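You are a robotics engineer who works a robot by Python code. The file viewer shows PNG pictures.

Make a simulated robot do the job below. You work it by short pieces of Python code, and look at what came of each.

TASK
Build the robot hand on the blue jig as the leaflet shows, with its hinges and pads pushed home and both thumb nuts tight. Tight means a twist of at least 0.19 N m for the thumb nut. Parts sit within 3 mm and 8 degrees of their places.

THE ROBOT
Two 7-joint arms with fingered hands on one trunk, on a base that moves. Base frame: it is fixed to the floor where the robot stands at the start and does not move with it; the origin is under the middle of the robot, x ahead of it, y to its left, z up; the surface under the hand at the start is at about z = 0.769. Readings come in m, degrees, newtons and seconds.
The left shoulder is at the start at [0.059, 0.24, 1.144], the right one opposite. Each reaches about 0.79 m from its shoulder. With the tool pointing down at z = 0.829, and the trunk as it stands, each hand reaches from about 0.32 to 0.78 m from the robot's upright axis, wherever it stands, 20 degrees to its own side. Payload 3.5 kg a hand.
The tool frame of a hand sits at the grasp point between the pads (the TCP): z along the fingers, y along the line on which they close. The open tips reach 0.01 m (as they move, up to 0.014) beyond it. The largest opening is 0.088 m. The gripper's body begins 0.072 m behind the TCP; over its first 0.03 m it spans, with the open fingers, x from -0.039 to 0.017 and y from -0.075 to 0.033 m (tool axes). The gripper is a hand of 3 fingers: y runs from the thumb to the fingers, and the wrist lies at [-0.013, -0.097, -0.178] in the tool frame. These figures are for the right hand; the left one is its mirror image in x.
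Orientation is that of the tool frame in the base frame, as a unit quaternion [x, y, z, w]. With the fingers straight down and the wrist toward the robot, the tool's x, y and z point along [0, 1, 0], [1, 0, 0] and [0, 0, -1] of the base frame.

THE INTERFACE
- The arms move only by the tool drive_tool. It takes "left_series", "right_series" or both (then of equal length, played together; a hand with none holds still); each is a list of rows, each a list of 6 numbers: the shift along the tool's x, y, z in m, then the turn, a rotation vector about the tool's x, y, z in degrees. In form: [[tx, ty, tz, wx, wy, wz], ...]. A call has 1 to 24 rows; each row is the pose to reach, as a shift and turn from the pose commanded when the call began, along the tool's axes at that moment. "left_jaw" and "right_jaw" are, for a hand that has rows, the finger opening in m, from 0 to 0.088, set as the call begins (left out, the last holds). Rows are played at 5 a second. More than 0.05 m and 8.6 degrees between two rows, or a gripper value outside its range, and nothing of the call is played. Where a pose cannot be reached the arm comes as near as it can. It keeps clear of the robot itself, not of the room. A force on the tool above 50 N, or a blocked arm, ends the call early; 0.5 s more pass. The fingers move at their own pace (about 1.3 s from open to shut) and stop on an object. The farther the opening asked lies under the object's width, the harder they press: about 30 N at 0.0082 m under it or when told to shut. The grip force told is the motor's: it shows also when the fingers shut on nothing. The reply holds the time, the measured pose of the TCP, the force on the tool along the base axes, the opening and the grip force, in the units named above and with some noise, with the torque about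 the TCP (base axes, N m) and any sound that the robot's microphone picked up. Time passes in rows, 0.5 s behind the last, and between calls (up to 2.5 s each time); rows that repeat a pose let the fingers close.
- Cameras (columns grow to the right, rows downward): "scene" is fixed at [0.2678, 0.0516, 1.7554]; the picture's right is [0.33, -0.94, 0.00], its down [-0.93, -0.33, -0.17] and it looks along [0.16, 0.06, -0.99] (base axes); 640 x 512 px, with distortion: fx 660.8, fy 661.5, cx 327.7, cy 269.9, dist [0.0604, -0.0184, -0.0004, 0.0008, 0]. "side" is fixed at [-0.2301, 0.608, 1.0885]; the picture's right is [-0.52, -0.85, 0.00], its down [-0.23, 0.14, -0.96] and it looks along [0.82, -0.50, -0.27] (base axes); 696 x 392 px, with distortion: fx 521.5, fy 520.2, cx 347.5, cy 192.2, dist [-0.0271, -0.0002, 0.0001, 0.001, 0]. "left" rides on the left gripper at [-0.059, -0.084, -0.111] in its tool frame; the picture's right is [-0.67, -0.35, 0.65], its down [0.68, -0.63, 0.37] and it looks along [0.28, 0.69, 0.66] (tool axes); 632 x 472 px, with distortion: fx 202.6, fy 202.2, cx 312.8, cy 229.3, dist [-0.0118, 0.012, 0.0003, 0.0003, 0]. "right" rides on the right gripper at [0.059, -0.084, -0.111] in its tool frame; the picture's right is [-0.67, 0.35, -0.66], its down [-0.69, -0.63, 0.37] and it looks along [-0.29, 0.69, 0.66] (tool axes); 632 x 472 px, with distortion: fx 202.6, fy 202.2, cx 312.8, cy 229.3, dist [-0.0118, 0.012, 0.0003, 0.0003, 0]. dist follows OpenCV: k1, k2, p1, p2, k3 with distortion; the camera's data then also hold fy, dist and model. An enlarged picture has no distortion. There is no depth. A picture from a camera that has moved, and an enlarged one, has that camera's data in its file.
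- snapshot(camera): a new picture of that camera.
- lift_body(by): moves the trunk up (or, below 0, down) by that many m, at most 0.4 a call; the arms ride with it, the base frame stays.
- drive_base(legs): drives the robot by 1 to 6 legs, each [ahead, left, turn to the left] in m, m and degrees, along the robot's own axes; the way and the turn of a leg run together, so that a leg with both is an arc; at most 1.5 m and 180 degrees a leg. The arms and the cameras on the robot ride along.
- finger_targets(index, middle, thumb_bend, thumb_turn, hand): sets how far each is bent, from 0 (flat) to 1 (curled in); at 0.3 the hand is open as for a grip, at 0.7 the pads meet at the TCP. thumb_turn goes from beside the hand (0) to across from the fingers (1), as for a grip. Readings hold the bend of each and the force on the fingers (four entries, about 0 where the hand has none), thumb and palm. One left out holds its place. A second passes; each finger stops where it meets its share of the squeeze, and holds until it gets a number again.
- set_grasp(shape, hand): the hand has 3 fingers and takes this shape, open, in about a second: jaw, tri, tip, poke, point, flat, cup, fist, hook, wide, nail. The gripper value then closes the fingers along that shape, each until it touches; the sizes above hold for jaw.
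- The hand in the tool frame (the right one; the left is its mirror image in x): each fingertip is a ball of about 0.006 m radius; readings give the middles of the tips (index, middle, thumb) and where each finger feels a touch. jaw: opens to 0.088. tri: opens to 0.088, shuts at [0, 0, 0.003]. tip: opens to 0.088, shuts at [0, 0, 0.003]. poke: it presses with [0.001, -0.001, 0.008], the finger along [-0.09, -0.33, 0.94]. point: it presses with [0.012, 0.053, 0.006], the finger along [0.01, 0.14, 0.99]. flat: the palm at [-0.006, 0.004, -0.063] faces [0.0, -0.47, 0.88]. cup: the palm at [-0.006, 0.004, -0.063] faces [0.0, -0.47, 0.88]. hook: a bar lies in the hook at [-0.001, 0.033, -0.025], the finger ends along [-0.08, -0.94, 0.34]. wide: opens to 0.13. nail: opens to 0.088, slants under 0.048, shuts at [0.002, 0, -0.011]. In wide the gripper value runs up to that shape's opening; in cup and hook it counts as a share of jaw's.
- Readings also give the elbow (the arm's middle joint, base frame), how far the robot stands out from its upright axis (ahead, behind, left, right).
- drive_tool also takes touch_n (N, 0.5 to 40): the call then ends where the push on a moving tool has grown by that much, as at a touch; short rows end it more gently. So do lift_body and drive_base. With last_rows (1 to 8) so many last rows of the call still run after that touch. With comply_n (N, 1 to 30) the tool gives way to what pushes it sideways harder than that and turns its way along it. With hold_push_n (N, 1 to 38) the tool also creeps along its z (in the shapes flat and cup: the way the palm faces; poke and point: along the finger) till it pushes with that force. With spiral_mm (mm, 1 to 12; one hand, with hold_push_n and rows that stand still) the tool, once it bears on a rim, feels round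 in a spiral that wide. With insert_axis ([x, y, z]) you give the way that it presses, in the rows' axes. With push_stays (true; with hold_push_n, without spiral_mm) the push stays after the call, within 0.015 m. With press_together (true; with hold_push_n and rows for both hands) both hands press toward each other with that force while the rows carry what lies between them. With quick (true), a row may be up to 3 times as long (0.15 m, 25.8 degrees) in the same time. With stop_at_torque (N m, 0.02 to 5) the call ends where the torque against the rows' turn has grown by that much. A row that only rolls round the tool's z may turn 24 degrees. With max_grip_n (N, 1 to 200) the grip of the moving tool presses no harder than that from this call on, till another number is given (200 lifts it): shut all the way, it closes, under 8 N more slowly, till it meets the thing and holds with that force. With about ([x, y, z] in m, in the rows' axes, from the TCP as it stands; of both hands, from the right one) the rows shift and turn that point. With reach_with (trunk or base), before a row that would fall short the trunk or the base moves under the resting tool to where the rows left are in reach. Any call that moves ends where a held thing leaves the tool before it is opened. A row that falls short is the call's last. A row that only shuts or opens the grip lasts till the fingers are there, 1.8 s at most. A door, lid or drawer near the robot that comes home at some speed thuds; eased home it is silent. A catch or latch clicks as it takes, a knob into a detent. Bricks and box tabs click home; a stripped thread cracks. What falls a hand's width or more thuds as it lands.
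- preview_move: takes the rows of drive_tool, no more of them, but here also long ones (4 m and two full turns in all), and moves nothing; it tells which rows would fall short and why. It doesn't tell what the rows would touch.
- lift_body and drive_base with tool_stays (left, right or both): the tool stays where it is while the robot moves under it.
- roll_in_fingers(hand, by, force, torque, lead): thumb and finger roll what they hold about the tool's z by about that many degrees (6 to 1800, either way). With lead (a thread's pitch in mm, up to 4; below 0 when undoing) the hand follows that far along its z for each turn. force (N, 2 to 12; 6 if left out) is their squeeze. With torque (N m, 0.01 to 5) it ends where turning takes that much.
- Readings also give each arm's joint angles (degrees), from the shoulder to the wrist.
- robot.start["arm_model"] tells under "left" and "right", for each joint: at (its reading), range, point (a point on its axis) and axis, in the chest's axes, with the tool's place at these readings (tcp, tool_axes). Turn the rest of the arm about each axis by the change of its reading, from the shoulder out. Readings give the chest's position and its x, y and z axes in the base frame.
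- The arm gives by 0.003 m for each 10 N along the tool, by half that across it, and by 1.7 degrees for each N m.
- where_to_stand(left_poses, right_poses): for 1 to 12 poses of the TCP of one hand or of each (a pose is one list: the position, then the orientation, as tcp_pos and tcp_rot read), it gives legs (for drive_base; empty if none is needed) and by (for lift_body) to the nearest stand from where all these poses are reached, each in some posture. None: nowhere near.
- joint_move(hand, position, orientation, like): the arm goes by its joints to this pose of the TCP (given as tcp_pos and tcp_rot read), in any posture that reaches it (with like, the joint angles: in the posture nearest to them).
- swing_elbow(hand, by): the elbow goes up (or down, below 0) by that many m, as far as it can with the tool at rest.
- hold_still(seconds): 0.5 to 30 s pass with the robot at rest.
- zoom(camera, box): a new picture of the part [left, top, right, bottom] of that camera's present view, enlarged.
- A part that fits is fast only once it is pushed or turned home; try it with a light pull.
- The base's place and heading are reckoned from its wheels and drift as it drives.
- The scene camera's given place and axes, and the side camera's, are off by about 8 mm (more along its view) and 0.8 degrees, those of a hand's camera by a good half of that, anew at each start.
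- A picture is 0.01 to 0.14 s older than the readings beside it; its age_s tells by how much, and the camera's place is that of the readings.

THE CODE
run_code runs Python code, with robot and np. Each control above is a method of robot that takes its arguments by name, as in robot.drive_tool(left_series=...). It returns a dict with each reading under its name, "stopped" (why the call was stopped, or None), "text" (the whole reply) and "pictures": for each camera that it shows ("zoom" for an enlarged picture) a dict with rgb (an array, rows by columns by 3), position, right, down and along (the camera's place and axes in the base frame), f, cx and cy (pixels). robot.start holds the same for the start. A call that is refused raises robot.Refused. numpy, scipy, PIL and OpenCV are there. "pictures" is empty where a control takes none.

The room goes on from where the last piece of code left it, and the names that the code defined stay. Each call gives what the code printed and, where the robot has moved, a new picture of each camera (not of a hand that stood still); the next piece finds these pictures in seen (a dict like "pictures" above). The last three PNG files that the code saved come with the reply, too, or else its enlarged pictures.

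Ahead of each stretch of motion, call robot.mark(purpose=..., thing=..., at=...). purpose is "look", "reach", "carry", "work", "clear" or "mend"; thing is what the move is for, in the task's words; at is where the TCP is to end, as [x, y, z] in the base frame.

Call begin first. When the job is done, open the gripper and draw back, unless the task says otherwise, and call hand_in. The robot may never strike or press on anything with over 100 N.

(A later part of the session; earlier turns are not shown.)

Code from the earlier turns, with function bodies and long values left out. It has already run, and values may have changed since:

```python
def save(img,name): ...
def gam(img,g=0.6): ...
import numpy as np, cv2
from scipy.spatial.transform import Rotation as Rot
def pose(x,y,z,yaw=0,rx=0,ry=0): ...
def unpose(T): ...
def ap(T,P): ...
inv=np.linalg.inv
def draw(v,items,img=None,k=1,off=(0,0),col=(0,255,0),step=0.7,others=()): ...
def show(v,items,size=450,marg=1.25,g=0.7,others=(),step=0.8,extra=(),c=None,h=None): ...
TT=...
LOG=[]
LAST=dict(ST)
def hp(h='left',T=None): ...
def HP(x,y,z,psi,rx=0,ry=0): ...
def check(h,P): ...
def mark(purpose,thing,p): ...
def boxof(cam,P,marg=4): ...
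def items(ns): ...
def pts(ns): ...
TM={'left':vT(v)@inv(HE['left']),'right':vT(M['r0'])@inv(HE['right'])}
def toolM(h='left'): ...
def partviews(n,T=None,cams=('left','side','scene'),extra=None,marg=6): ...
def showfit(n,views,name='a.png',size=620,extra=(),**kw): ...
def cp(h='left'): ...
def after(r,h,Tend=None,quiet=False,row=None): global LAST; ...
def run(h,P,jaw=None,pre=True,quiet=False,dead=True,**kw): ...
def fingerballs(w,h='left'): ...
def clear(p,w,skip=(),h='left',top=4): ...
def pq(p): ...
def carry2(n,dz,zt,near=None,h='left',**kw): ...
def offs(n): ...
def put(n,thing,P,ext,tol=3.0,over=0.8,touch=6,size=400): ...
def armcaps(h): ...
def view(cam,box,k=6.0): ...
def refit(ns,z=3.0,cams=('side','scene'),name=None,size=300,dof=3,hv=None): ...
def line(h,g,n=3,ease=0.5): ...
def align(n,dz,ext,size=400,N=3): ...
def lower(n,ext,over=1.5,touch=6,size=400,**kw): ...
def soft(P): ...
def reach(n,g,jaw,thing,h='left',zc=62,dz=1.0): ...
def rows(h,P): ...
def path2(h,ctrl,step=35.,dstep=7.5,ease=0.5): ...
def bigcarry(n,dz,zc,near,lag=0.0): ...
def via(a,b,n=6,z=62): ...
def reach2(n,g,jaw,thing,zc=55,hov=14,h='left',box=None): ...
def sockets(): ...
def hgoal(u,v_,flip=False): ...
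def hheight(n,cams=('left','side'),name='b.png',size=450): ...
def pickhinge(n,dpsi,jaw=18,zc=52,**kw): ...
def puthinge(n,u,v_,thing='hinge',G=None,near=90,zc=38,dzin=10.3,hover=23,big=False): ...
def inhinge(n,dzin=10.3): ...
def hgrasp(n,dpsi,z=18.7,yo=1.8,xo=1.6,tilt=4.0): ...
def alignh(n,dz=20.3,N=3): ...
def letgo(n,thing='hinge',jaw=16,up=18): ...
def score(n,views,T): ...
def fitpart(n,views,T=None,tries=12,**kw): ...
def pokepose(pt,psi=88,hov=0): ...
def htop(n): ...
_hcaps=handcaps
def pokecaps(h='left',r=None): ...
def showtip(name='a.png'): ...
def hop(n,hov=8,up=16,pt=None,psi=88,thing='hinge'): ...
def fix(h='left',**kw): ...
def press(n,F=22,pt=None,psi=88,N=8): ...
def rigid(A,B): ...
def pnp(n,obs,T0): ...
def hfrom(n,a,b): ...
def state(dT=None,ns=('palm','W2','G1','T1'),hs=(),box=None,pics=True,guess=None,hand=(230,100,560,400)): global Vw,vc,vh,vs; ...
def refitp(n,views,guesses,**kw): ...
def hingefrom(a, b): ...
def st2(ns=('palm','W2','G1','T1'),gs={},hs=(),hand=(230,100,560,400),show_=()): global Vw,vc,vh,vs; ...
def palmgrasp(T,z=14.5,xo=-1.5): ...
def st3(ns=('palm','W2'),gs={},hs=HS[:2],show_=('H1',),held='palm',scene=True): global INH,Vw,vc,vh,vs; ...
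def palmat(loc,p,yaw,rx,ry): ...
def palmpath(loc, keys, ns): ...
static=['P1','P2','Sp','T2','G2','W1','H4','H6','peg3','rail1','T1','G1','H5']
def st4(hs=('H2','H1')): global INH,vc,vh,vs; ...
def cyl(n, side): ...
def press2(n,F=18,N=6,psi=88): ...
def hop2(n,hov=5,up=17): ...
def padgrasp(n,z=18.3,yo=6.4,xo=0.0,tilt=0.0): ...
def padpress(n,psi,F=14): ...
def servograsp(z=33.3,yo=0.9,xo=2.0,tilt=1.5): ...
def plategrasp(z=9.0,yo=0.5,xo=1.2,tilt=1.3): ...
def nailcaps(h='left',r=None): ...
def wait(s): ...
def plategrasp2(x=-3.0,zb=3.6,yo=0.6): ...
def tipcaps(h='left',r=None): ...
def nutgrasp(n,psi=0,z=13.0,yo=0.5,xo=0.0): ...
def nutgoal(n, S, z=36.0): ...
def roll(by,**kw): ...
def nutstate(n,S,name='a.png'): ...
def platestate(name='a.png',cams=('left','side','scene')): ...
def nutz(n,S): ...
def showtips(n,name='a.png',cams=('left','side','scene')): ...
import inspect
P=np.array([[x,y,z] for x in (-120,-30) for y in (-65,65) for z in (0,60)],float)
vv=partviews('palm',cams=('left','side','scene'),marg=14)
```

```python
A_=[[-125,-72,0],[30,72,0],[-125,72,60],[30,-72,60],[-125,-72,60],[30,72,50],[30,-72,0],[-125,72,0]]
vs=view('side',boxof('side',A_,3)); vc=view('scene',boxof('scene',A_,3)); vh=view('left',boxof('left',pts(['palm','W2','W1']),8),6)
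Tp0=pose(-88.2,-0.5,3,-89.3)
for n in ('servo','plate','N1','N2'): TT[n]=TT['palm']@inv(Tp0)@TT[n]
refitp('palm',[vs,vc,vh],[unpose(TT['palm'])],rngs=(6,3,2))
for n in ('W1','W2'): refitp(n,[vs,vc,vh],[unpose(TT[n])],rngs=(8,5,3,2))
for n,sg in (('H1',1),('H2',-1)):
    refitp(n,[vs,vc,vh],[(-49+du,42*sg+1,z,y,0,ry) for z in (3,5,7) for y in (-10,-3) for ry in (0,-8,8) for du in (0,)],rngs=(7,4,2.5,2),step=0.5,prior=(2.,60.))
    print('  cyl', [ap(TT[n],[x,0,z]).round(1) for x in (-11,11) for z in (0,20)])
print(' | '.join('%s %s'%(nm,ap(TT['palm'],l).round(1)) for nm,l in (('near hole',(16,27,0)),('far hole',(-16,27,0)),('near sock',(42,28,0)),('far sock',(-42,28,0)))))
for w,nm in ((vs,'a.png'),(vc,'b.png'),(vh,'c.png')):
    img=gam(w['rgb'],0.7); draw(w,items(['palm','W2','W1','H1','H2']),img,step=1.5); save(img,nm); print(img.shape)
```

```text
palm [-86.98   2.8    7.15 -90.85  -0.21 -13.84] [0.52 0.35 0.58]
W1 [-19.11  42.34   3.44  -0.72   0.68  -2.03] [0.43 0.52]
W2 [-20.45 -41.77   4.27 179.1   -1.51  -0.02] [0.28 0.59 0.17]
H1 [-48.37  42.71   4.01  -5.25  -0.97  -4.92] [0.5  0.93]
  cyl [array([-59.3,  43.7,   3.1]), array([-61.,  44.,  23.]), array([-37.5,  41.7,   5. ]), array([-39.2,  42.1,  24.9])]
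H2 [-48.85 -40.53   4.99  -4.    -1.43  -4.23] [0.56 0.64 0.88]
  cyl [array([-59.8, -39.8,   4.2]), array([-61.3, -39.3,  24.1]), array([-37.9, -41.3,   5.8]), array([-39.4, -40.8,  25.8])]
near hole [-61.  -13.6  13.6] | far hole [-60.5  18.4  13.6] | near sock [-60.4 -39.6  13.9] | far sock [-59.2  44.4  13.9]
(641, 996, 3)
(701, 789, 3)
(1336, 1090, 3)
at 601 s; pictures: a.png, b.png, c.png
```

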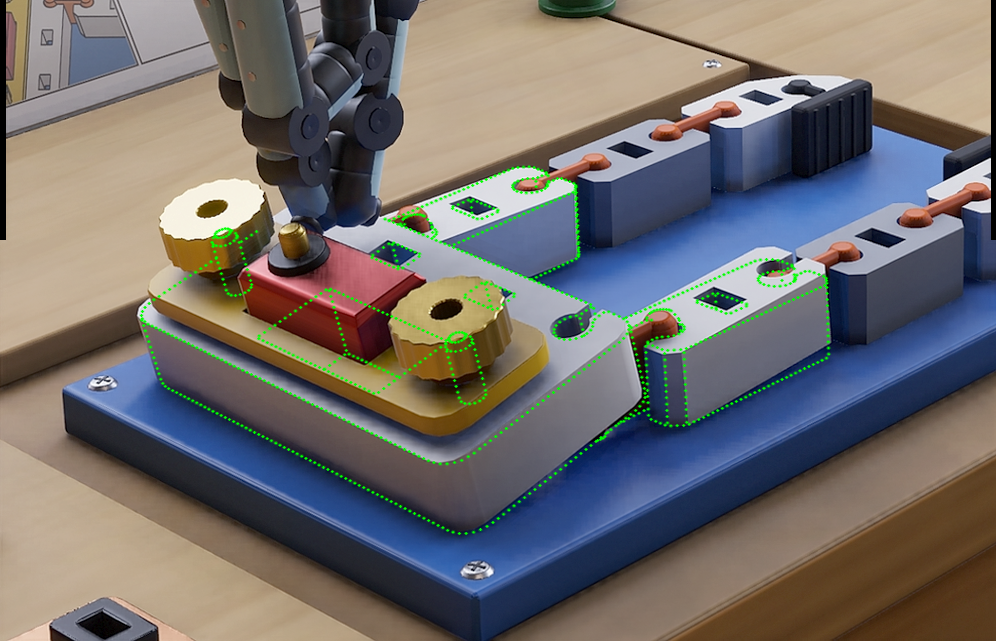

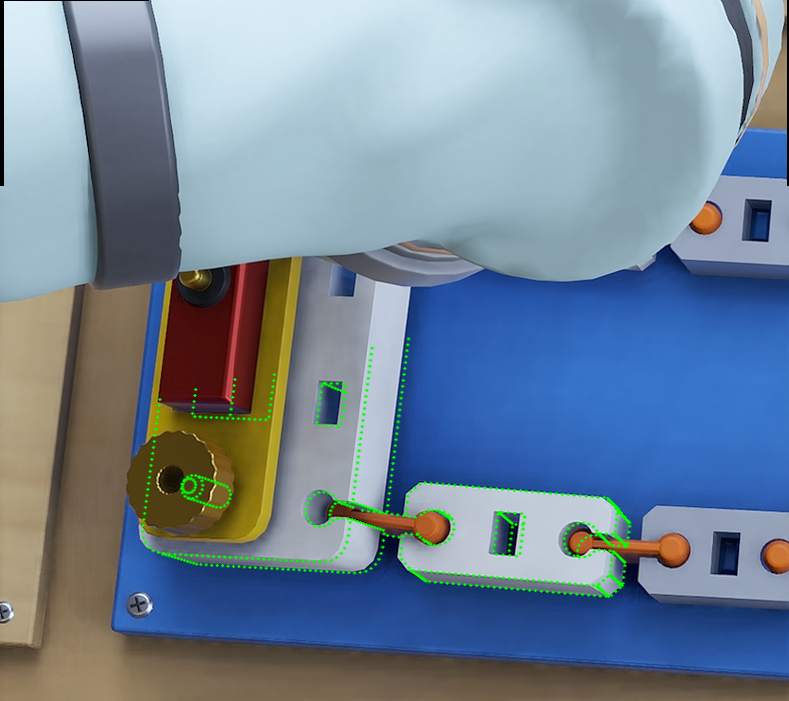

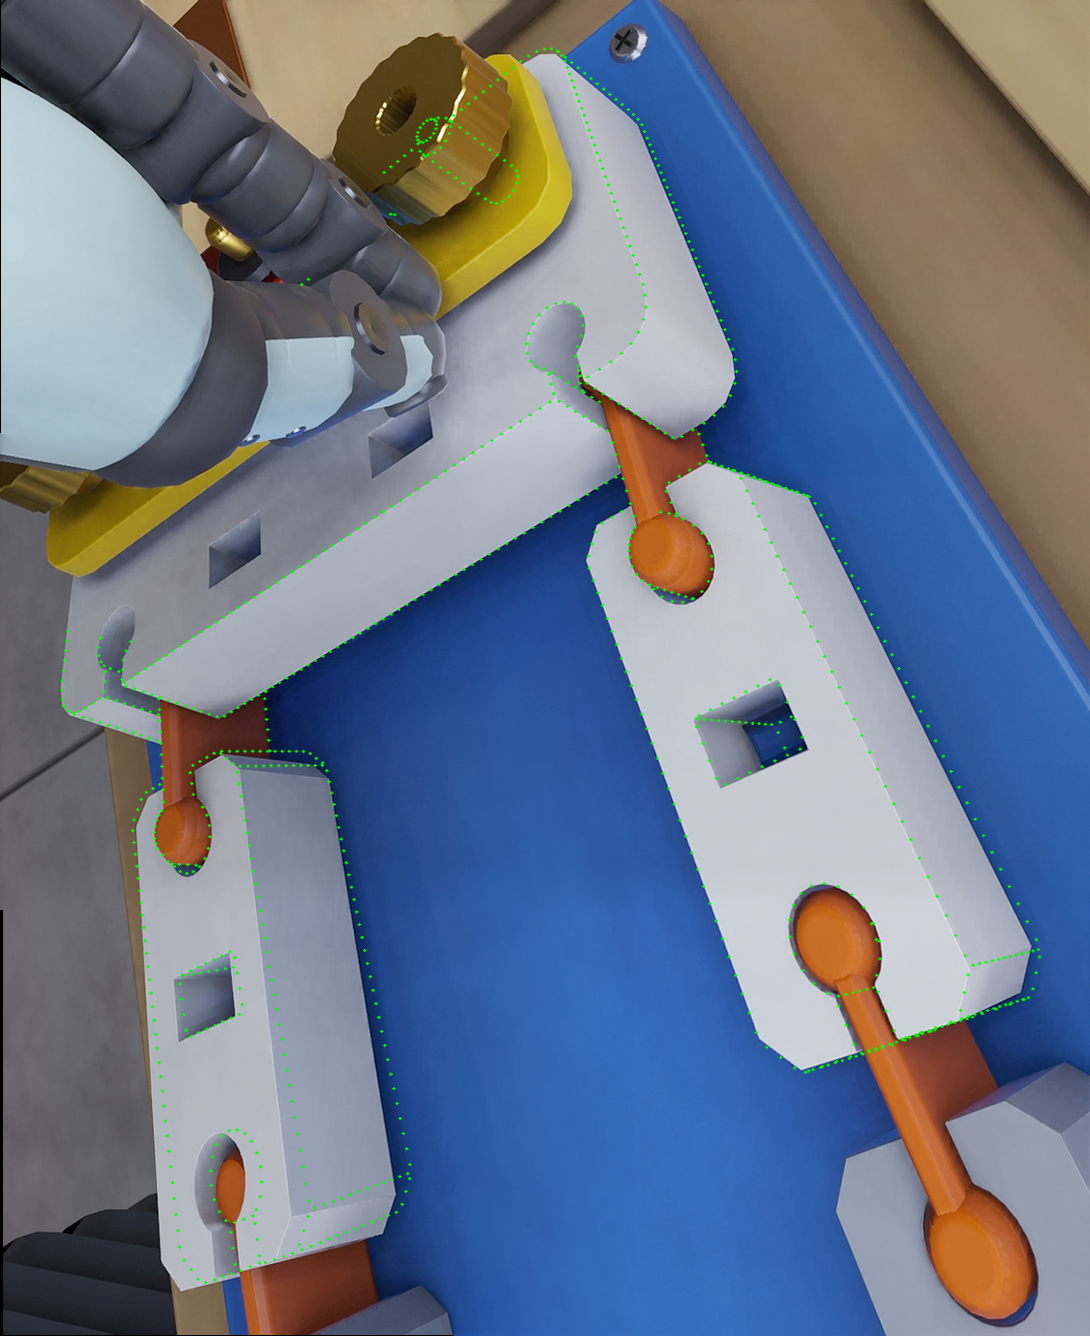

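```python
print(LAST['text'])
print(type(LOG),len(LOG))
try:
    for x in LOG[-4:]: print(x if not isinstance(x,dict) else x.get('text'))
except Exception as e: print(e)
Tp=TT['palm']; rel=lambda T: unpose(pose(-88,0,3,-90)@inv(Tp)@T)
ab=lambda *p: unpose(Tp@inv(pose(-88,0,3,-90))@pose(*p))
refitp('servo',[vs,vc,vh],[ab(-88,0,3,90)],rngs=(6,4,2.5,2)); print(rel(TT['servo']).round(2))
refitp('plate',[vs,vc,vh],[ab(-88,0,z,-90) for z in (23,23.5,24.5)],rngs=(6,4,2.5,2)); print(rel(TT['plate']).round(2))
for n,s in (('N1',-40),('N2',40)):
    refitp(n,[vs,vc,vh],[ab(-88,s,z,0) for z in (28,28.8,29.6)],rngs=(6,4,2.5,2),step=0.5,prior=(2.,50.)); print(rel(TT[n]).round(2))
for w,nm in ((vs,'a.png'),(vh,'c.png')):
    img=gam(w['rgb'],0.7); draw(w,items(['servo','plate','N1','N2']),img,step=1.5); save(img,nm)
```

```text
0.0, 0.0, 0.0], 'right_fingertips': [[0.0052, 0.0494, 0.0015], [-0.0089, 0.0496, 0.003], [0.0001, -0.0493, 0.0021]], 'right_joint angles': [100.0, 63.1, -88.9, 106.0, -135.0, 74.8, -127.2], 'right_elbow': [0.3002, -0.4081, 1.2699], 'trunk travel left (down, up)': [-0.257, 0.198], 'robot x, y, heading': [0.0033, 0.0007, 0.1], 'stands out': [0.622, 0.23, 0.591, 0.479], 'chest position': [0.0055, 0.0005, 1.1803], 'chest axes': [[0.9942, 0.0022, -0.108], [-0.0023, 1.0, -0.0008], [0.108, 0.0011, 0.9942]], 'stops so far': '1, the hardest at 58 N', 'fingers rolled': 940.0, 'strokes': 29}, [0, 0, 0, 0, 0, 0])
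('left', 564.7, array([[  0.9608,   0.2773,   0.0003, 385.7   ],
       [  0.2773,  -0.9608,  -0.002 , 370.4   ],
       [ -0.0003,   0.002 ,  -1.    , 808.9   ],
       [  0.    ,   0.    ,   0.    ,   1.    ]]), array([[  0.    ,   1.    ,   0.    , -88.2603],
       [  1.    ,   0.    ,   0.    ,  40.168 ],
       [  0.    ,   0.    ,  -1.    ,  41.6   ],
       [  0.    ,   0.    ,   0.    ,   1.    ]]), {'stopped': None, 'text': "time: 564.7\nleft_tcp_pos: [0.3857, 0.3704, 0.8089]\nleft_tcp_rot: [0.99, 0.14, 0.0, 0.001]\nleft_wrist_force: [-0.6, -0.5, -0.2]\nleft_wrist_torque: [0.01, 0.01, 0.05]\nleft_width: 0.0285\nleft_grip_force: 0.1\nleft_shape: tip\nleft_bend: [0.57, 0.93, 0.57, 1.0]\nleft_finger forces: [0.0, 0.0, 0.1, 0.0, 0.0, 0.1]\nleft_fingertips: [[-0.0001, 0.02, 0.0033], [0.0067, -0.0029, -0.04], [0.0, -0.021, 0.0016]]\nleft_joint angles: [40.3, 86.4, -68.6, 97.5, 143.6, -45.5, -73.5]\nleft_elbow: [0.1458, 0.5259, 1.159]\nright_tcp_pos: [0.5582, -0.1618, 1.0348]\nright_tcp_rot: [0.706, 0.708, -0.001, 0.0]\nright_wrist_force: [0.0, -0.1, -0.4]\nright_wrist_torque: [0.0, 0.03, -0.02]\nright_width: 0.0877\nright_grip_force: 0.1\nright_shape: jaw\nright_bend: [0.3, 0.3, 0.3, 0.97]\nright_finger forces: [0.0, 0.1, 0.0, 0.0, 0.0, 0.1]\nright_fingertips: [[0.0052, 0.0494, 0.0015], [-0.0089, 0.0496, 0.003], [0.0001, -0.0493, 0.0021]]\nright_joint angles: [100.0, 63.1, -88.9, 106.0, -135.0, 74.8, -127.2]\nright_elbow: [0.3002, -0.4081, 1.2699]\nleft joints allow a turn about the tool's z of: [200.0, -30.0]\ntrunk travel left (down, up): [-0.257, 0.198]\nrobot x, y, heading: [0.0033, 0.0007, 0.1]\nstands out: [0.622, 0.23, 0.591, 0.479]\nchest position: [0.0056, 0.0005, 1.1803]\nchest axes: [[0.9941, 0.0022, -0.1081], [-0.0023, 1.0, -0.0009], [0.1081, 0.0011, 0.9941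]]\nstops so far: 1, the hardest at 58 N", 'time': 564.7, 'left_tcp_pos': [0.3857, 0.3704, 0.8089], 'left_tcp_rot': [0.99, 0.14, 0.0, 0.001], 'left_wrist_force': [-0.6, -0.5, -0.2], 'left_wrist_torque': [0.01, 0.01, 0.05], 'left_width': 0.0285, 'left_grip_force': 0.1, 'left_shape': 'tip', 'left_bend': [0.57, 0.93, 0.57, 1.0], 'left_finger forces': [0.0, 0.0, 0.1, 0.0, 0.0, 0.1], 'left_fingertips': [[-0.0001, 0.02, 0.0033], [0.0067, -0.0029, -0.04], [0.0, -0.021, 0.0016]], 'left_joint angles': [40.3, 86.4, -68.6, 97.5, 143.6, -45.5, -73.5], 'left_elbow': [0.1458, 0.5259, 1.159], 'right_tcp_pos': [0.5582, -0.1618, 1.0348], 'right_tcp_rot': [0.706, 0.708, -0.001, 0.0], 'right_wrist_force': [0.0, -0.1, -0.4], 'right_wrist_torque': [0.0, 0.03, -0.02], 'right_width': 0.0877, 'right_grip_force': 0.1, 'right_shape': 'jaw', 'right_bend': [0.3, 0.3, 0.3, 0.97], 'right_finger forces': [0.0, 0.1, 0.0, 0.0, 0.0, 0.1], 'right_fingertips': [[0.0052, 0.0494, 0.0015], [-0.0089, 0.0496, 0.003], [0.0001, -0.0493, 0.0021]], 'right_joint angles': [100.0, 63.1, -88.9, 106.0, -135.0, 74.8, -127.2], 'right_elbow': [0.3002, -0.4081, 1.2699], "left joints allow a turn about the tool's z of": [200.0, -30.0], 'trunk travel left (down, up)': [-0.257, 0.198], 'robot x, y, heading': [0.0033, 0.0007, 0.1], 'stands out': [0.622, 0.23, 0.591, 0.479], 'chest position': [0.0056, 0.0005, 1.1803], 'chest axes': [[0.9941, 0.0022, -0.1081], [-0.0023, 1.0, -0.0009], [0.1081, 0.0011, 0.9941]], 'stops so far': '1, the hardest at 58 N'}, [0.0009266594493105202, 0.0007978032347171791, 0.0006343853205067944, -0.027618781032722278, -0.2448491756116701, 0.16224674327733102])
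('left', 601.0, array([[ -0.9247,  -0.3806,  -0.0059, 379.9   ],
       [ -0.3806,   0.9247,  -0.0012, 353.3   ],
       [  0.0059,   0.0012,  -1.    , 814.5   ],
       [  0.    ,   0.    ,   0.    ,   1.    ]]), array([[  0.1109,  -0.9938,   0.0016, -73.4079],
       [ -0.9938,  -0.1109,  -0.0085,  29.3311],
       [  0.0087,  -0.0006,  -1.    ,  46.7584],
       [  0.    ,   0.    ,   0.    ,   1.    ]]), {'stopped': 'the grip shut on nothing', 'text': 'time: 601.0\nleft_tcp_pos: [0.3799, 0.3533, 0.8145]\nleft_tcp_rot: [-0.194, 0.981, 0.0, -0.003]\nleft_wrist_force: [0.5, 0.2, 0.7]\nleft_mean force: [0.12, 0.45, 1.27]\nleft_wrist_torque: [0.0, 0.0, -0.01]\nleft_width: 0.0\nleft_grip_force: 10.4\nleft_shape: tip\nleft_bend: [0.7, 1.0, 0.7, 1.0]\nleft_finger forces: [0.1, 0.0, 0.0, 0.0, 0.1, 0.0]\nleft_fingertips: [[-0.0014, 0.0027, 0.0024], [0.0074, -0.0025, -0.049], [0.0019, -0.0051, 0.0021]]\nleft_joint angles: [53.4, 63.9, -71.8, 107.4, 113.2, -136.2, -139.2]\nleft_elbow: [0.2377, 0.4652, 1.1012]\nright_tcp_pos: [0.5583, -0.1623, 1.0347]\nright_tcp_rot: [0.706, 0.708, -0.001, -0.001]\nright_wrist_force: [0.4, -0.6, 0.8]\nright_mean force: [-0.07, 0.14, 0.0]\nright_wrist_torque: [-0.02, -0.01, 0.01]\nright_width: 0.0877\nright_grip_force: 0.0\nright_shape: jaw\nright_bend: [0.3, 0.3, 0.3, 0.97]\nright_finger forces: [0.0, 0.0, 0.1, 0.1, 0.0, 0.0]\nright_fingertips: [[0.0052, 0.0494, 0.0015], [-0.0089, 0.0496, 0.003], [0.0001, -0.0493, 0.0021]]\nright_joint angles: [100.0, 63.1, -88.9, 106.0, -135.0, 74.8, -127.2]\nright_elbow: [0.3002, -0.4064, 1.2686]\ntrunk travel left (down, up): [-0.256, 0.198]\nrobot x, y, heading: [0.0033, 0.0007, 0.1]\nstands out: [0.622, 0.23, 0.535, 0.48]\nchest position: [0.006, 0.0, 1.1803]\nchest axes: [[0.9941, 0.0022, -0.1084], [-0.0023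, 1.0, -0.0004], [0.1084, 0.0006, 0.9941]]\nstops so far: 1, the hardest at 58 N\nfingers rolled: 355.0\nstrokes: 9\nstopped: the grip shut on nothing', 'time': 601.0, 'left_tcp_pos': [0.3799, 0.3533, 0.8145], 'left_tcp_rot': [-0.194, 0.981, 0.0, -0.003], 'left_wrist_force': [0.5, 0.2, 0.7], 'left_mean force': [0.12, 0.45, 1.27], 'left_wrist_torque': [0.0, 0.0, -0.01], 'left_width': 0.0, 'left_grip_force': 10.4, 'left_shape': 'tip', 'left_bend': [0.7, 1.0, 0.7, 1.0], 'left_finger forces': [0.1, 0.0, 0.0, 0.0, 0.1, 0.0], 'left_fingertips': [[-0.0014, 0.0027, 0.0024], [0.0074, -0.0025, -0.049], [0.0019, -0.0051, 0.0021]], 'left_joint angles': [53.4, 63.9, -71.8, 107.4, 113.2, -136.2, -139.2], 'left_elbow': [0.2377, 0.4652, 1.1012], 'right_tcp_pos': [0.5583, -0.1623, 1.0347], 'right_tcp_rot': [0.706, 0.708, -0.001, -0.001], 'right_wrist_force': [0.4, -0.6, 0.8], 'right_mean force': [-0.07, 0.14, 0.0], 'right_wrist_torque': [-0.02, -0.01, 0.01], 'right_width': 0.0877, 'right_grip_force': 0.0, 'right_shape': 'jaw', 'right_bend': [0.3, 0.3, 0.3, 0.97], 'right_finger forces': [0.0, 0.0, 0.1, 0.1, 0.0, 0.0], 'right_fingertips': [[0.0052, 0.0494, 0.0015], [-0.0089, 0.0496, 0.003], [0.0001, -0.0493, 0.0021]], 'right_joint angles': [100.0, 63.1, -88.9, 106.0, -135.0, 74.8, -127.2], 'right_elbow': [0.3002, -0.4064, 1.2686], 'trunk travel left (down, up)': [-0.256, 0.198], 'robot x, y, heading': [0.0033, 0.0007, 0.1], 'stands out': [0.622, 0.23, 0.535, 0.48], 'chest position': [0.006, 0.0, 1.1803], 'chest axes': [[0.9941, 0.0022, -0.1084], [-0.0023, 1.0, -0.0004], [0.1084, 0.0006, 0.9941]], 'stops so far': '1, the hardest at 58 N', 'fingers rolled': 355.0, 'strokes': 9}, [0, 0, 0, 0, 0, 0])
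servo [-88.2    3.03   7.43  89.77   0.54 -13.12] [0.6  0.75]
[-89.12   0.21   3.56  90.54   0.73   0.73]
plate [-92.41   2.81  27.36 -90.9   -1.36 -14.29] [0.77 0.79 0.28]
[-88.43  -0.07  23.92 -89.91  -1.13  -0.47]
N1 [-94.59 -37.05  32.77   1.07  -0.51 -14.01] [0.73 0.69]
[-88.68 -39.96  29.55   1.96  -0.3   -0.17]
N2 [-91.11  43.12  31.98   1.62  -0.95 -15.11] [0.34 0.55]
[-86.65  40.25  28.24   2.55  -0.71  -1.27]
at 601 s; pictures: a.png, c.png
```

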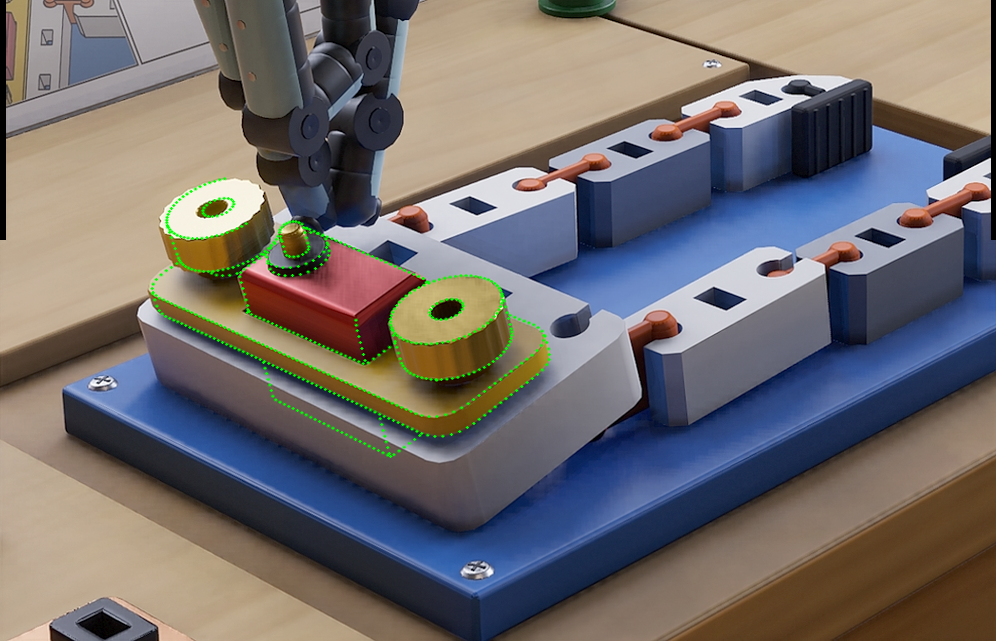

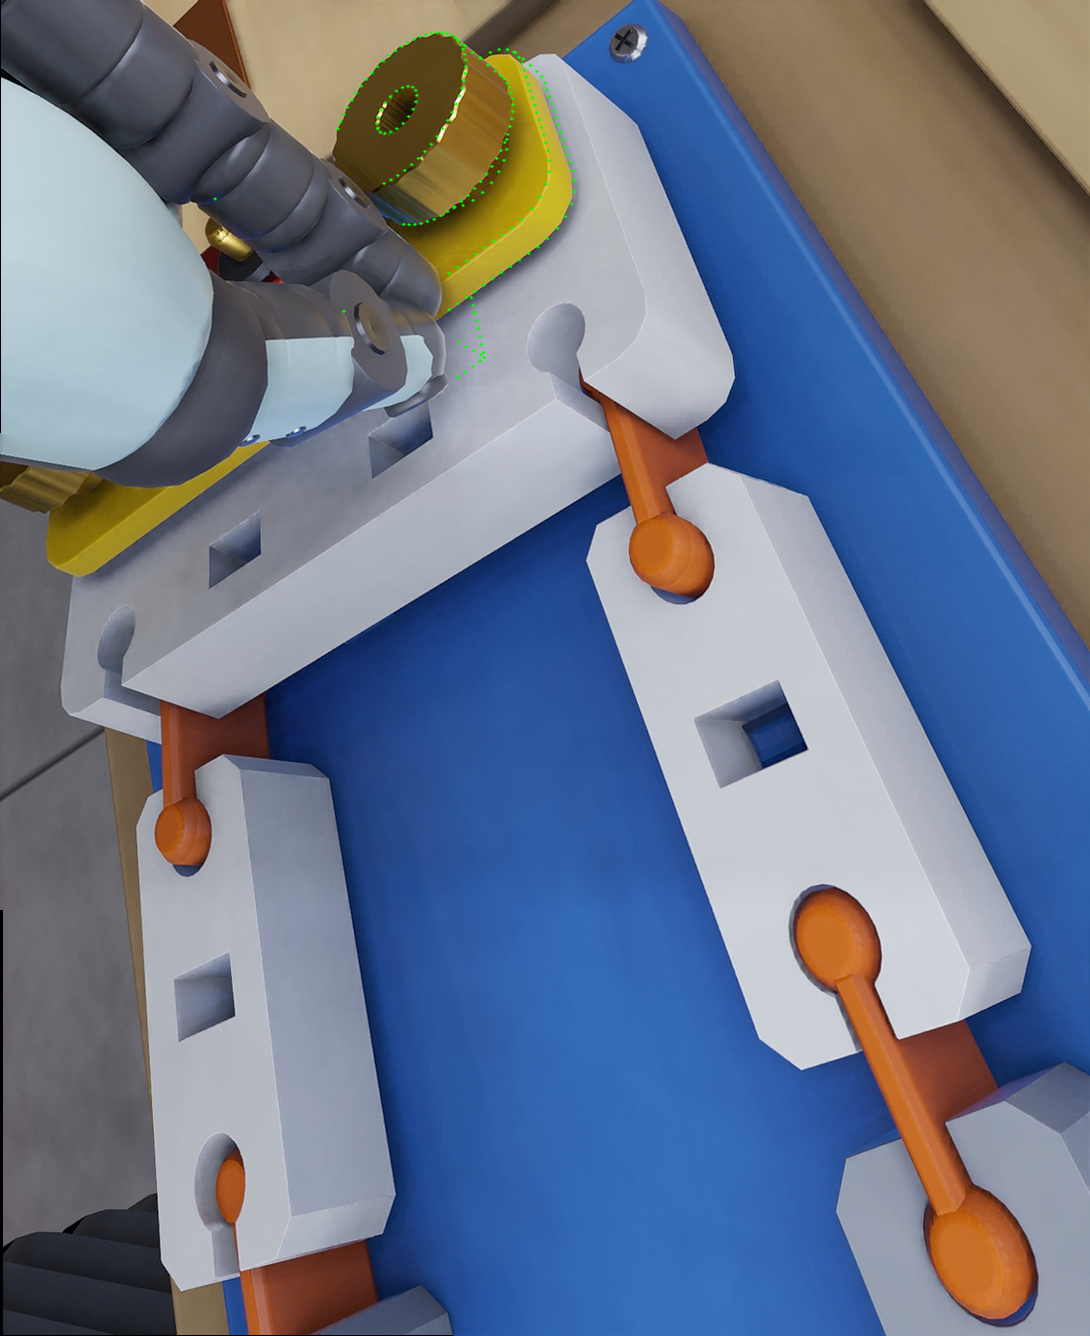

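```python
Tp=TT['palm']; B0=inv(pose(-88,0,3,-90))
for n,p in (('servo',(-88,0,3,90)),('plate',(-88,0,23.5,-90)),('N1',(-88,-40,28.8,0)),('N2',(-88,40,28.5,0))): TT[n]=Tp@B0@pose(*p)
REL={n:inv(Tp)@TT[n] for n in ('servo','plate','N1','N2')}
g=palmgrasp(Tp,z=14.8,xo=1); print(g.round(2))
Z=HP(*g)[:3,2]
for d in (0,10,20,30,40,50):
    p=g.copy(); p[:3]-=Z*d; print(d,p.round(1),clear(p,70),clear(p,56,skip=('palm',)))
hov=g.copy(); hov[:3]-=Z*22
c=cp('left'); print(c.round(1))
top=g.copy(); top[:3]-=Z*80
ctrl=[np.r_[c[:2],85,c[3:]],np.r_[c[:2],112,c[3]+12,0,0],np.r_[-85,15,118,-100,0,-4],np.r_[top[:2],112,g[3]-12,g[4],g[5]],np.r_[g[:3]-Z*60,g[3:]],hov]
A,B=path2('left',ctrl)
for p in A+B: print(p.round(1))
print(len(A),len(B)); print(check('left',A)); 
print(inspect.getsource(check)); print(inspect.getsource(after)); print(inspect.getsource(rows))
```

```text
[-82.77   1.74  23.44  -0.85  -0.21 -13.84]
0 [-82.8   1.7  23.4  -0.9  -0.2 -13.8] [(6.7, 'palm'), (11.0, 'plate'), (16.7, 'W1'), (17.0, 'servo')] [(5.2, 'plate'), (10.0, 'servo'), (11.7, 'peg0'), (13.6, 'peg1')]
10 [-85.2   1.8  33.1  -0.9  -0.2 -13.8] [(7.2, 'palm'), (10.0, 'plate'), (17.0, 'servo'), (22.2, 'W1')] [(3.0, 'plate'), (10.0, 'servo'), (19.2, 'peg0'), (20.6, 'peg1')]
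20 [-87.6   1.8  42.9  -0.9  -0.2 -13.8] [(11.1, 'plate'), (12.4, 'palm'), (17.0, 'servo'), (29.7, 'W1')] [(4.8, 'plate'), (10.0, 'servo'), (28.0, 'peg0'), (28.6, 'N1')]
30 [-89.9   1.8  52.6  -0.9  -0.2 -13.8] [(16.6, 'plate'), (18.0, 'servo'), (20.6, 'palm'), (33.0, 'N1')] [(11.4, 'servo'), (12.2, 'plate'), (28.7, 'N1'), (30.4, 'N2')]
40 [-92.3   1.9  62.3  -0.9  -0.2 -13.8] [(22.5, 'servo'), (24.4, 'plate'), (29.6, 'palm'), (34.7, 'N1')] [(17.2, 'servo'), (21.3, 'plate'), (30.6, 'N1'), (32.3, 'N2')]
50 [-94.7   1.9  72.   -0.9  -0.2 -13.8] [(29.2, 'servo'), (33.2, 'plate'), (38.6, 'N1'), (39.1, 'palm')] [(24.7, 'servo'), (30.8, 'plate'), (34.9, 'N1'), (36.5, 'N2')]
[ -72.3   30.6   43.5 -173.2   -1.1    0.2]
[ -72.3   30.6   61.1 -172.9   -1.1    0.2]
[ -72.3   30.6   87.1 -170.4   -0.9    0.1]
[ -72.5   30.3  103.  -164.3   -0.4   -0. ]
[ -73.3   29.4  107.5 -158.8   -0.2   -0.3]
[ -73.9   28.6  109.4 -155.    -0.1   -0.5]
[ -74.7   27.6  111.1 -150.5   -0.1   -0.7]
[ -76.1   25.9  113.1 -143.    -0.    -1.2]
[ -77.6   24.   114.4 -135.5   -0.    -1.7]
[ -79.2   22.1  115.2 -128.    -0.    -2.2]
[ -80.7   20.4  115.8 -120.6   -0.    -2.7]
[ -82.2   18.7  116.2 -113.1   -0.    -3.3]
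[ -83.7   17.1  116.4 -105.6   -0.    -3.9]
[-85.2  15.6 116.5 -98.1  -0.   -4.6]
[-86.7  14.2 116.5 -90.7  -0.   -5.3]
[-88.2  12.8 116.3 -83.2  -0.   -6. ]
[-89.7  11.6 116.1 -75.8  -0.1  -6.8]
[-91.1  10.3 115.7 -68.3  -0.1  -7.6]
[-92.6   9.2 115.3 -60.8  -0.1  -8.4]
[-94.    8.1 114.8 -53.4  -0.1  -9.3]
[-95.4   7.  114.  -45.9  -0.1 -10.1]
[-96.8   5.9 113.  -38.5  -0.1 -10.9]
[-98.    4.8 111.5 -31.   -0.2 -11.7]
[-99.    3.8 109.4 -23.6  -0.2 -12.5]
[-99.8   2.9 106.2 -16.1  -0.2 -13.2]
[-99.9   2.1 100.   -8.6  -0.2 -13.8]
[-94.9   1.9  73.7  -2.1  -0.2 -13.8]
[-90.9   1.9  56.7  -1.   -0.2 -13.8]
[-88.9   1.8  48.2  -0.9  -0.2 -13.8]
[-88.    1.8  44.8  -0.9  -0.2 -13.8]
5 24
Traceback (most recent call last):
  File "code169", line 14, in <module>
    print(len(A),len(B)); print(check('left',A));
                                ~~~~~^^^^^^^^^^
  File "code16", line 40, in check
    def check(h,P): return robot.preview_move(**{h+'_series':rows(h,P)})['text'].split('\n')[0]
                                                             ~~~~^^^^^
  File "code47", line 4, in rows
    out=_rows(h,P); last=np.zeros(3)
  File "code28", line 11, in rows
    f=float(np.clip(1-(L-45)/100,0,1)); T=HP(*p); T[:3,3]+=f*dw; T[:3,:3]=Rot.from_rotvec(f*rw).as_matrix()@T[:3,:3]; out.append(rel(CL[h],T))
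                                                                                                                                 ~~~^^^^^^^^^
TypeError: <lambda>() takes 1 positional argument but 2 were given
at 601 s; pictures: none, as the robot has not moved
```

```python
import linecache,re,types
src={k:''.join(v[2]) for k,v in linecache.cache.items() if k.startswith('code') and len(v)>2}
print(len(src))
for k,s in src.items():
    for m in re.finditer(r'^(def rel\(.*\n(?:    .*\n)*|rel=.*\n)',s,re.M): print(k,m.group(0))
used=set()
def names(c):
    used.update(c.co_names)
    for k in c.co_consts:
        if isinstance(k,types.CodeType): names(k)
for k,v in list(globals().items()):
    if isinstance(v,types.FunctionType) and v.__code__.co_filename.startswith('code'): names(v.__code__)
print([n for n in ('ab','Tp','Tp0','B0','REL','Z','top','hov','P','vv','f','A_','g','c','d','p','A','B','ctrl','n','s','x','w','img','nm','sg','i','e','k','m','src','v','re') if n in used])
```

```text
171
code14 def rel(T0,T):
    D=inv(T0)@T; return [float(x) for x in np.r_[D[:3,3]/1000,np.degrees(Rot.from_matrix(D[:3,:3]).as_rotvec())]]

['Tp', 'f', 'c', 'x']
at 601 s; pictures: none, as the robot has not moved
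```

```python
def rel(T0,T):
    D=inv(T0)@T; return [float(x) for x in np.r_[D[:3,3]/1000,np.degrees(Rot.from_matrix(D[:3,:3]).as_rotvec())]]
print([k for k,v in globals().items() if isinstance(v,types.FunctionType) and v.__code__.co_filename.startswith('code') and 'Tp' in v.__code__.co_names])
print(check('left',A))
c0=robot.preview_move(left_series=rows('left',A+B[:19]))['text']; print(c0)
c1=robot.preview_move(left_series=rows('left',(A+B)[::2]+[B[-1]]))['text']; print(c1)
if c0.startswith('every') and c1.startswith('every'):
    mark('mend','palm',hov)
    r=run('left',A)
    r=robot.set_grasp(shape='jaw',hand='left'); after(r,'left',TM['left'].copy(),row=[0]*6,quiet=True); handcaps=_hcaps
    r=run('left',B,jaw=70)
    fix(ns=static+['palm'])
    vv=partviews('palm',cams=('left','side','scene'),marg=14)
    refitp('palm',vv,[unpose(TT['palm'])],rngs=(8,5,3,2)); showfit('palm',vv,'a.png',660,marg=1.2)
```

```text
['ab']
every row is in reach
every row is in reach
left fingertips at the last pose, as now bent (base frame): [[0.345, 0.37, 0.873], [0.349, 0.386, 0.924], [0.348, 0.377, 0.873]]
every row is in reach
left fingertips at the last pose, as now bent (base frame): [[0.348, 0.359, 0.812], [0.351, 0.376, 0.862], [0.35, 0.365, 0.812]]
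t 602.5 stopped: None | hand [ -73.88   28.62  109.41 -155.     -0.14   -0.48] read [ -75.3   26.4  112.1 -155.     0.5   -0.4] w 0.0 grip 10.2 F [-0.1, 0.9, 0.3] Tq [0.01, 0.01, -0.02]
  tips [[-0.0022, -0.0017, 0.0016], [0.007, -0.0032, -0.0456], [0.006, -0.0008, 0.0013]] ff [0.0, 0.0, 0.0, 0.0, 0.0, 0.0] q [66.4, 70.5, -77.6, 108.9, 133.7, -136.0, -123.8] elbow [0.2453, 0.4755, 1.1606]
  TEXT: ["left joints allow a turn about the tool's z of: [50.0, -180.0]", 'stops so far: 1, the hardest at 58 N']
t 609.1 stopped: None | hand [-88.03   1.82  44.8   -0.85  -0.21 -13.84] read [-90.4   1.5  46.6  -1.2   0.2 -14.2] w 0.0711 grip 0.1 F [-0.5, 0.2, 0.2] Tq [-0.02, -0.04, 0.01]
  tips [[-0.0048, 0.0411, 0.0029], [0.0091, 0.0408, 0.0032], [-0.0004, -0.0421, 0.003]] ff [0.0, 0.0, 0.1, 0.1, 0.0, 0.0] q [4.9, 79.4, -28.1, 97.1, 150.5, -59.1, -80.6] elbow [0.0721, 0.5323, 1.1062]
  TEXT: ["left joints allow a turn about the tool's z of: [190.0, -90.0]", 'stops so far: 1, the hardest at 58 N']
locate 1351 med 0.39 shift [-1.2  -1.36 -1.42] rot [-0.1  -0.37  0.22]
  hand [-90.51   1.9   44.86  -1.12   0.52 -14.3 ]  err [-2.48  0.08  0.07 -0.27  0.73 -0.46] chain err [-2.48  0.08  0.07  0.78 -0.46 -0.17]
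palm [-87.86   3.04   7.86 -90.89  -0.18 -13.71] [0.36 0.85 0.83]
at 609 s; pictures: scene, left, side, a.png
```

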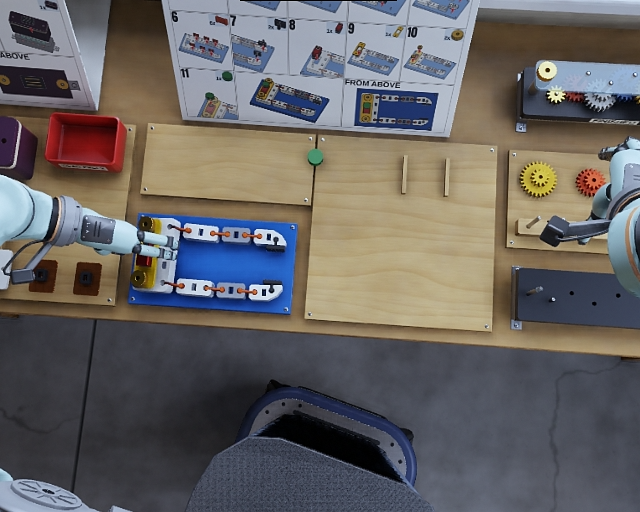

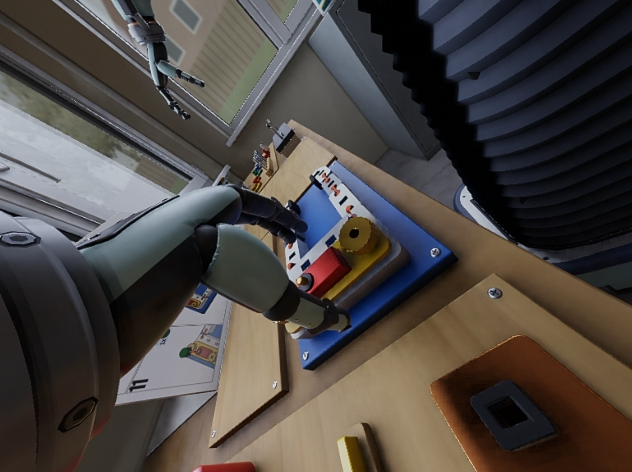

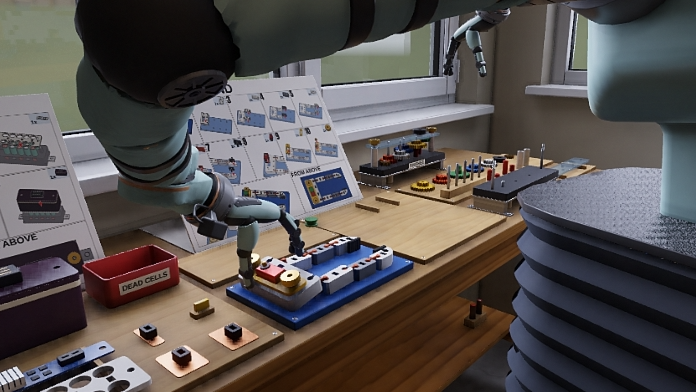

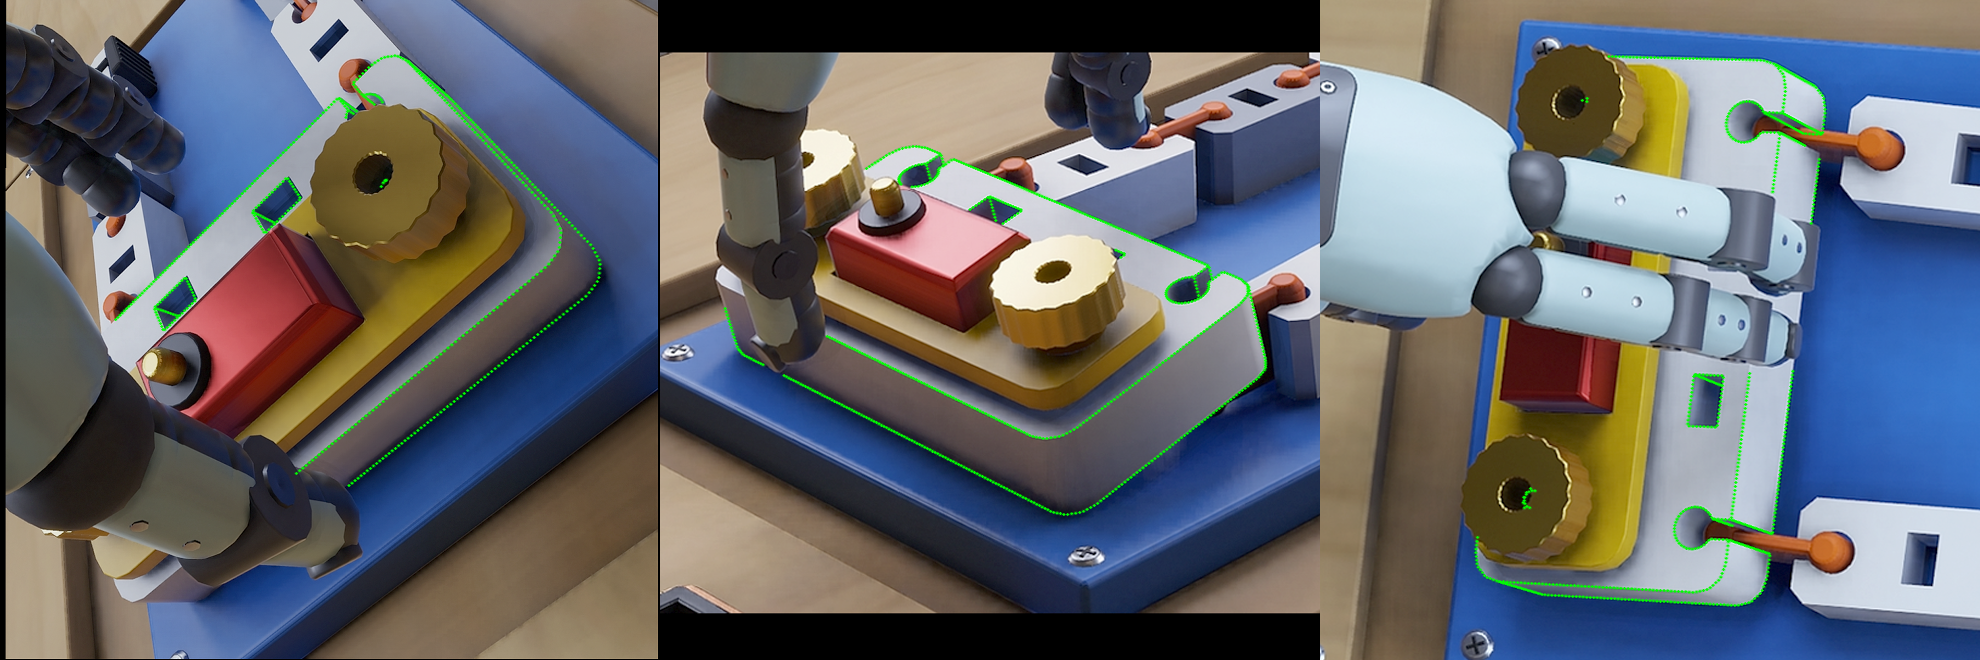

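```python
for n in REL: TT[n]=TT['palm']@REL[n]
v=fix(ns=static+['palm','servo','plate'])
vs=view('side',boxof('side',A_,3)); vc=view('scene',boxof('scene',A_,3)); vh=view('left',boxof('left',pts(['palm','W2','W1']),8),6)
refitp('palm',[vs,vc,vh],[unpose(TT['palm'])],rngs=(6,3,2))
Tq_=TT['palm']; relp=lambda T: unpose(pose(-88,0,3,-90)@inv(TT['palm'])@T); abp=lambda *p: unpose(TT['palm']@inv(pose(-88,0,3,-90))@pose(*p))
for n in ('W1','W2'): refitp(n,[vs,vc],[unpose(TT[n]),(-20,42*np.sign(TT[n][1,3]),4,unpose(TT[n])[3],0,0)],rngs=(8,5,3,2))
refitp('servo',[vs,vc,vh],[abp(-88,0,3,90)],rngs=(6,4,2.5,2)); print(relp(TT['servo']).round(2))
refitp('plate',[vs,vc,vh],[abp(-88,0,z,-90) for z in (23,23.5,24.5)],rngs=(6,4,2.5,2)); print(relp(TT['plate']).round(2))
for n,s in (('N1',-40),('N2',40)):
    refitp(n,[vs,vc,vh],[abp(-88,s,z,0) for z in (28,28.8,29.6)],rngs=(6,4,2.5,2),step=0.5,prior=(2.,50.)); print(relp(TT[n]).round(2))
print(' | '.join('%s %s'%(nm,ap(TT['palm'],l).round(1)) for nm,l in (('near hole',(16,27,0)),('far hole',(-16,27,0)),('left edge',(0,-20,0)),('near sock',(42,28,0)),('far sock',(-42,28,0)))))
print('tips in palm',ap(inv(TT['palm'])@toolM(),np.array(LAST['left_fingertips'])*1000).round(1))
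img=gam(vh['rgb'],0.7); draw(vh,items(['palm','servo','plate']),img,step=1.5); save(img,'c.png')
img=gam(vs['rgb'],0.7); draw(vs,items(['palm','W1','W2']),img,step=1.5); save(img,'a.png')
```

```text
locate 1669 med 0.43 shift [-1.95 -0.68 -0.24] rot [-0.09 -0.14  0.27]
  hand [-91.36   2.21  45.66  -1.26   0.41 -14.14]  err [-3.32  0.39  0.86 -0.4   0.62 -0.29] chain err [-3.32  0.39  0.86  0.72 -0.29 -0.32]
palm [-87.84   3.12   7.83 -91.02  -0.2  -13.84] [0.83 0.84 0.78]
W1 [-19.97  42.27   2.99  -2.54  -0.04  -0.13] [0.83 0.93]
W2 [-19.82 -41.95   5.81 178.71  -1.5   -4.57] [0.92 0.92]
servo [-87.71   2.89   7.59  90.06  -0.06 -13.87] [0.63 0.58 0.62]
[-87.92  -0.23   2.73  91.06   0.14  -0.03]
plate [-92.96   2.87  27.73 -90.23  -0.59 -14.16] [0.72 0.83 0.77]
[-88.2   -0.33  23.54 -89.16  -0.38  -0.32]
N1 [-94.62 -36.92  32.7    0.3   -0.2  -13.87] [0.75 0.69 0.45]
[-87.93 -40.14  28.63   1.33   0.    -0.02]
N2 [-93.09  43.16  32.14  -0.25  -0.19 -14.26] [0.69 0.74]
[-87.97  39.96  28.     0.77   0.01  -0.42]
near hole [-61.9 -13.3  14.3] | far hole [-61.3  18.6  14.3] | left edge [-107.3    3.5    3. ] | near sock [-61.4 -39.4  14.5] | far sock [-59.9  44.6  14.6]
tips in palm [[  5.9  46.7  34.8]
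 [ -8.   46.5  34.7]
 [  1.1 -36.4  34.4]]
at 609 s; pictures: c.png, a.png
```

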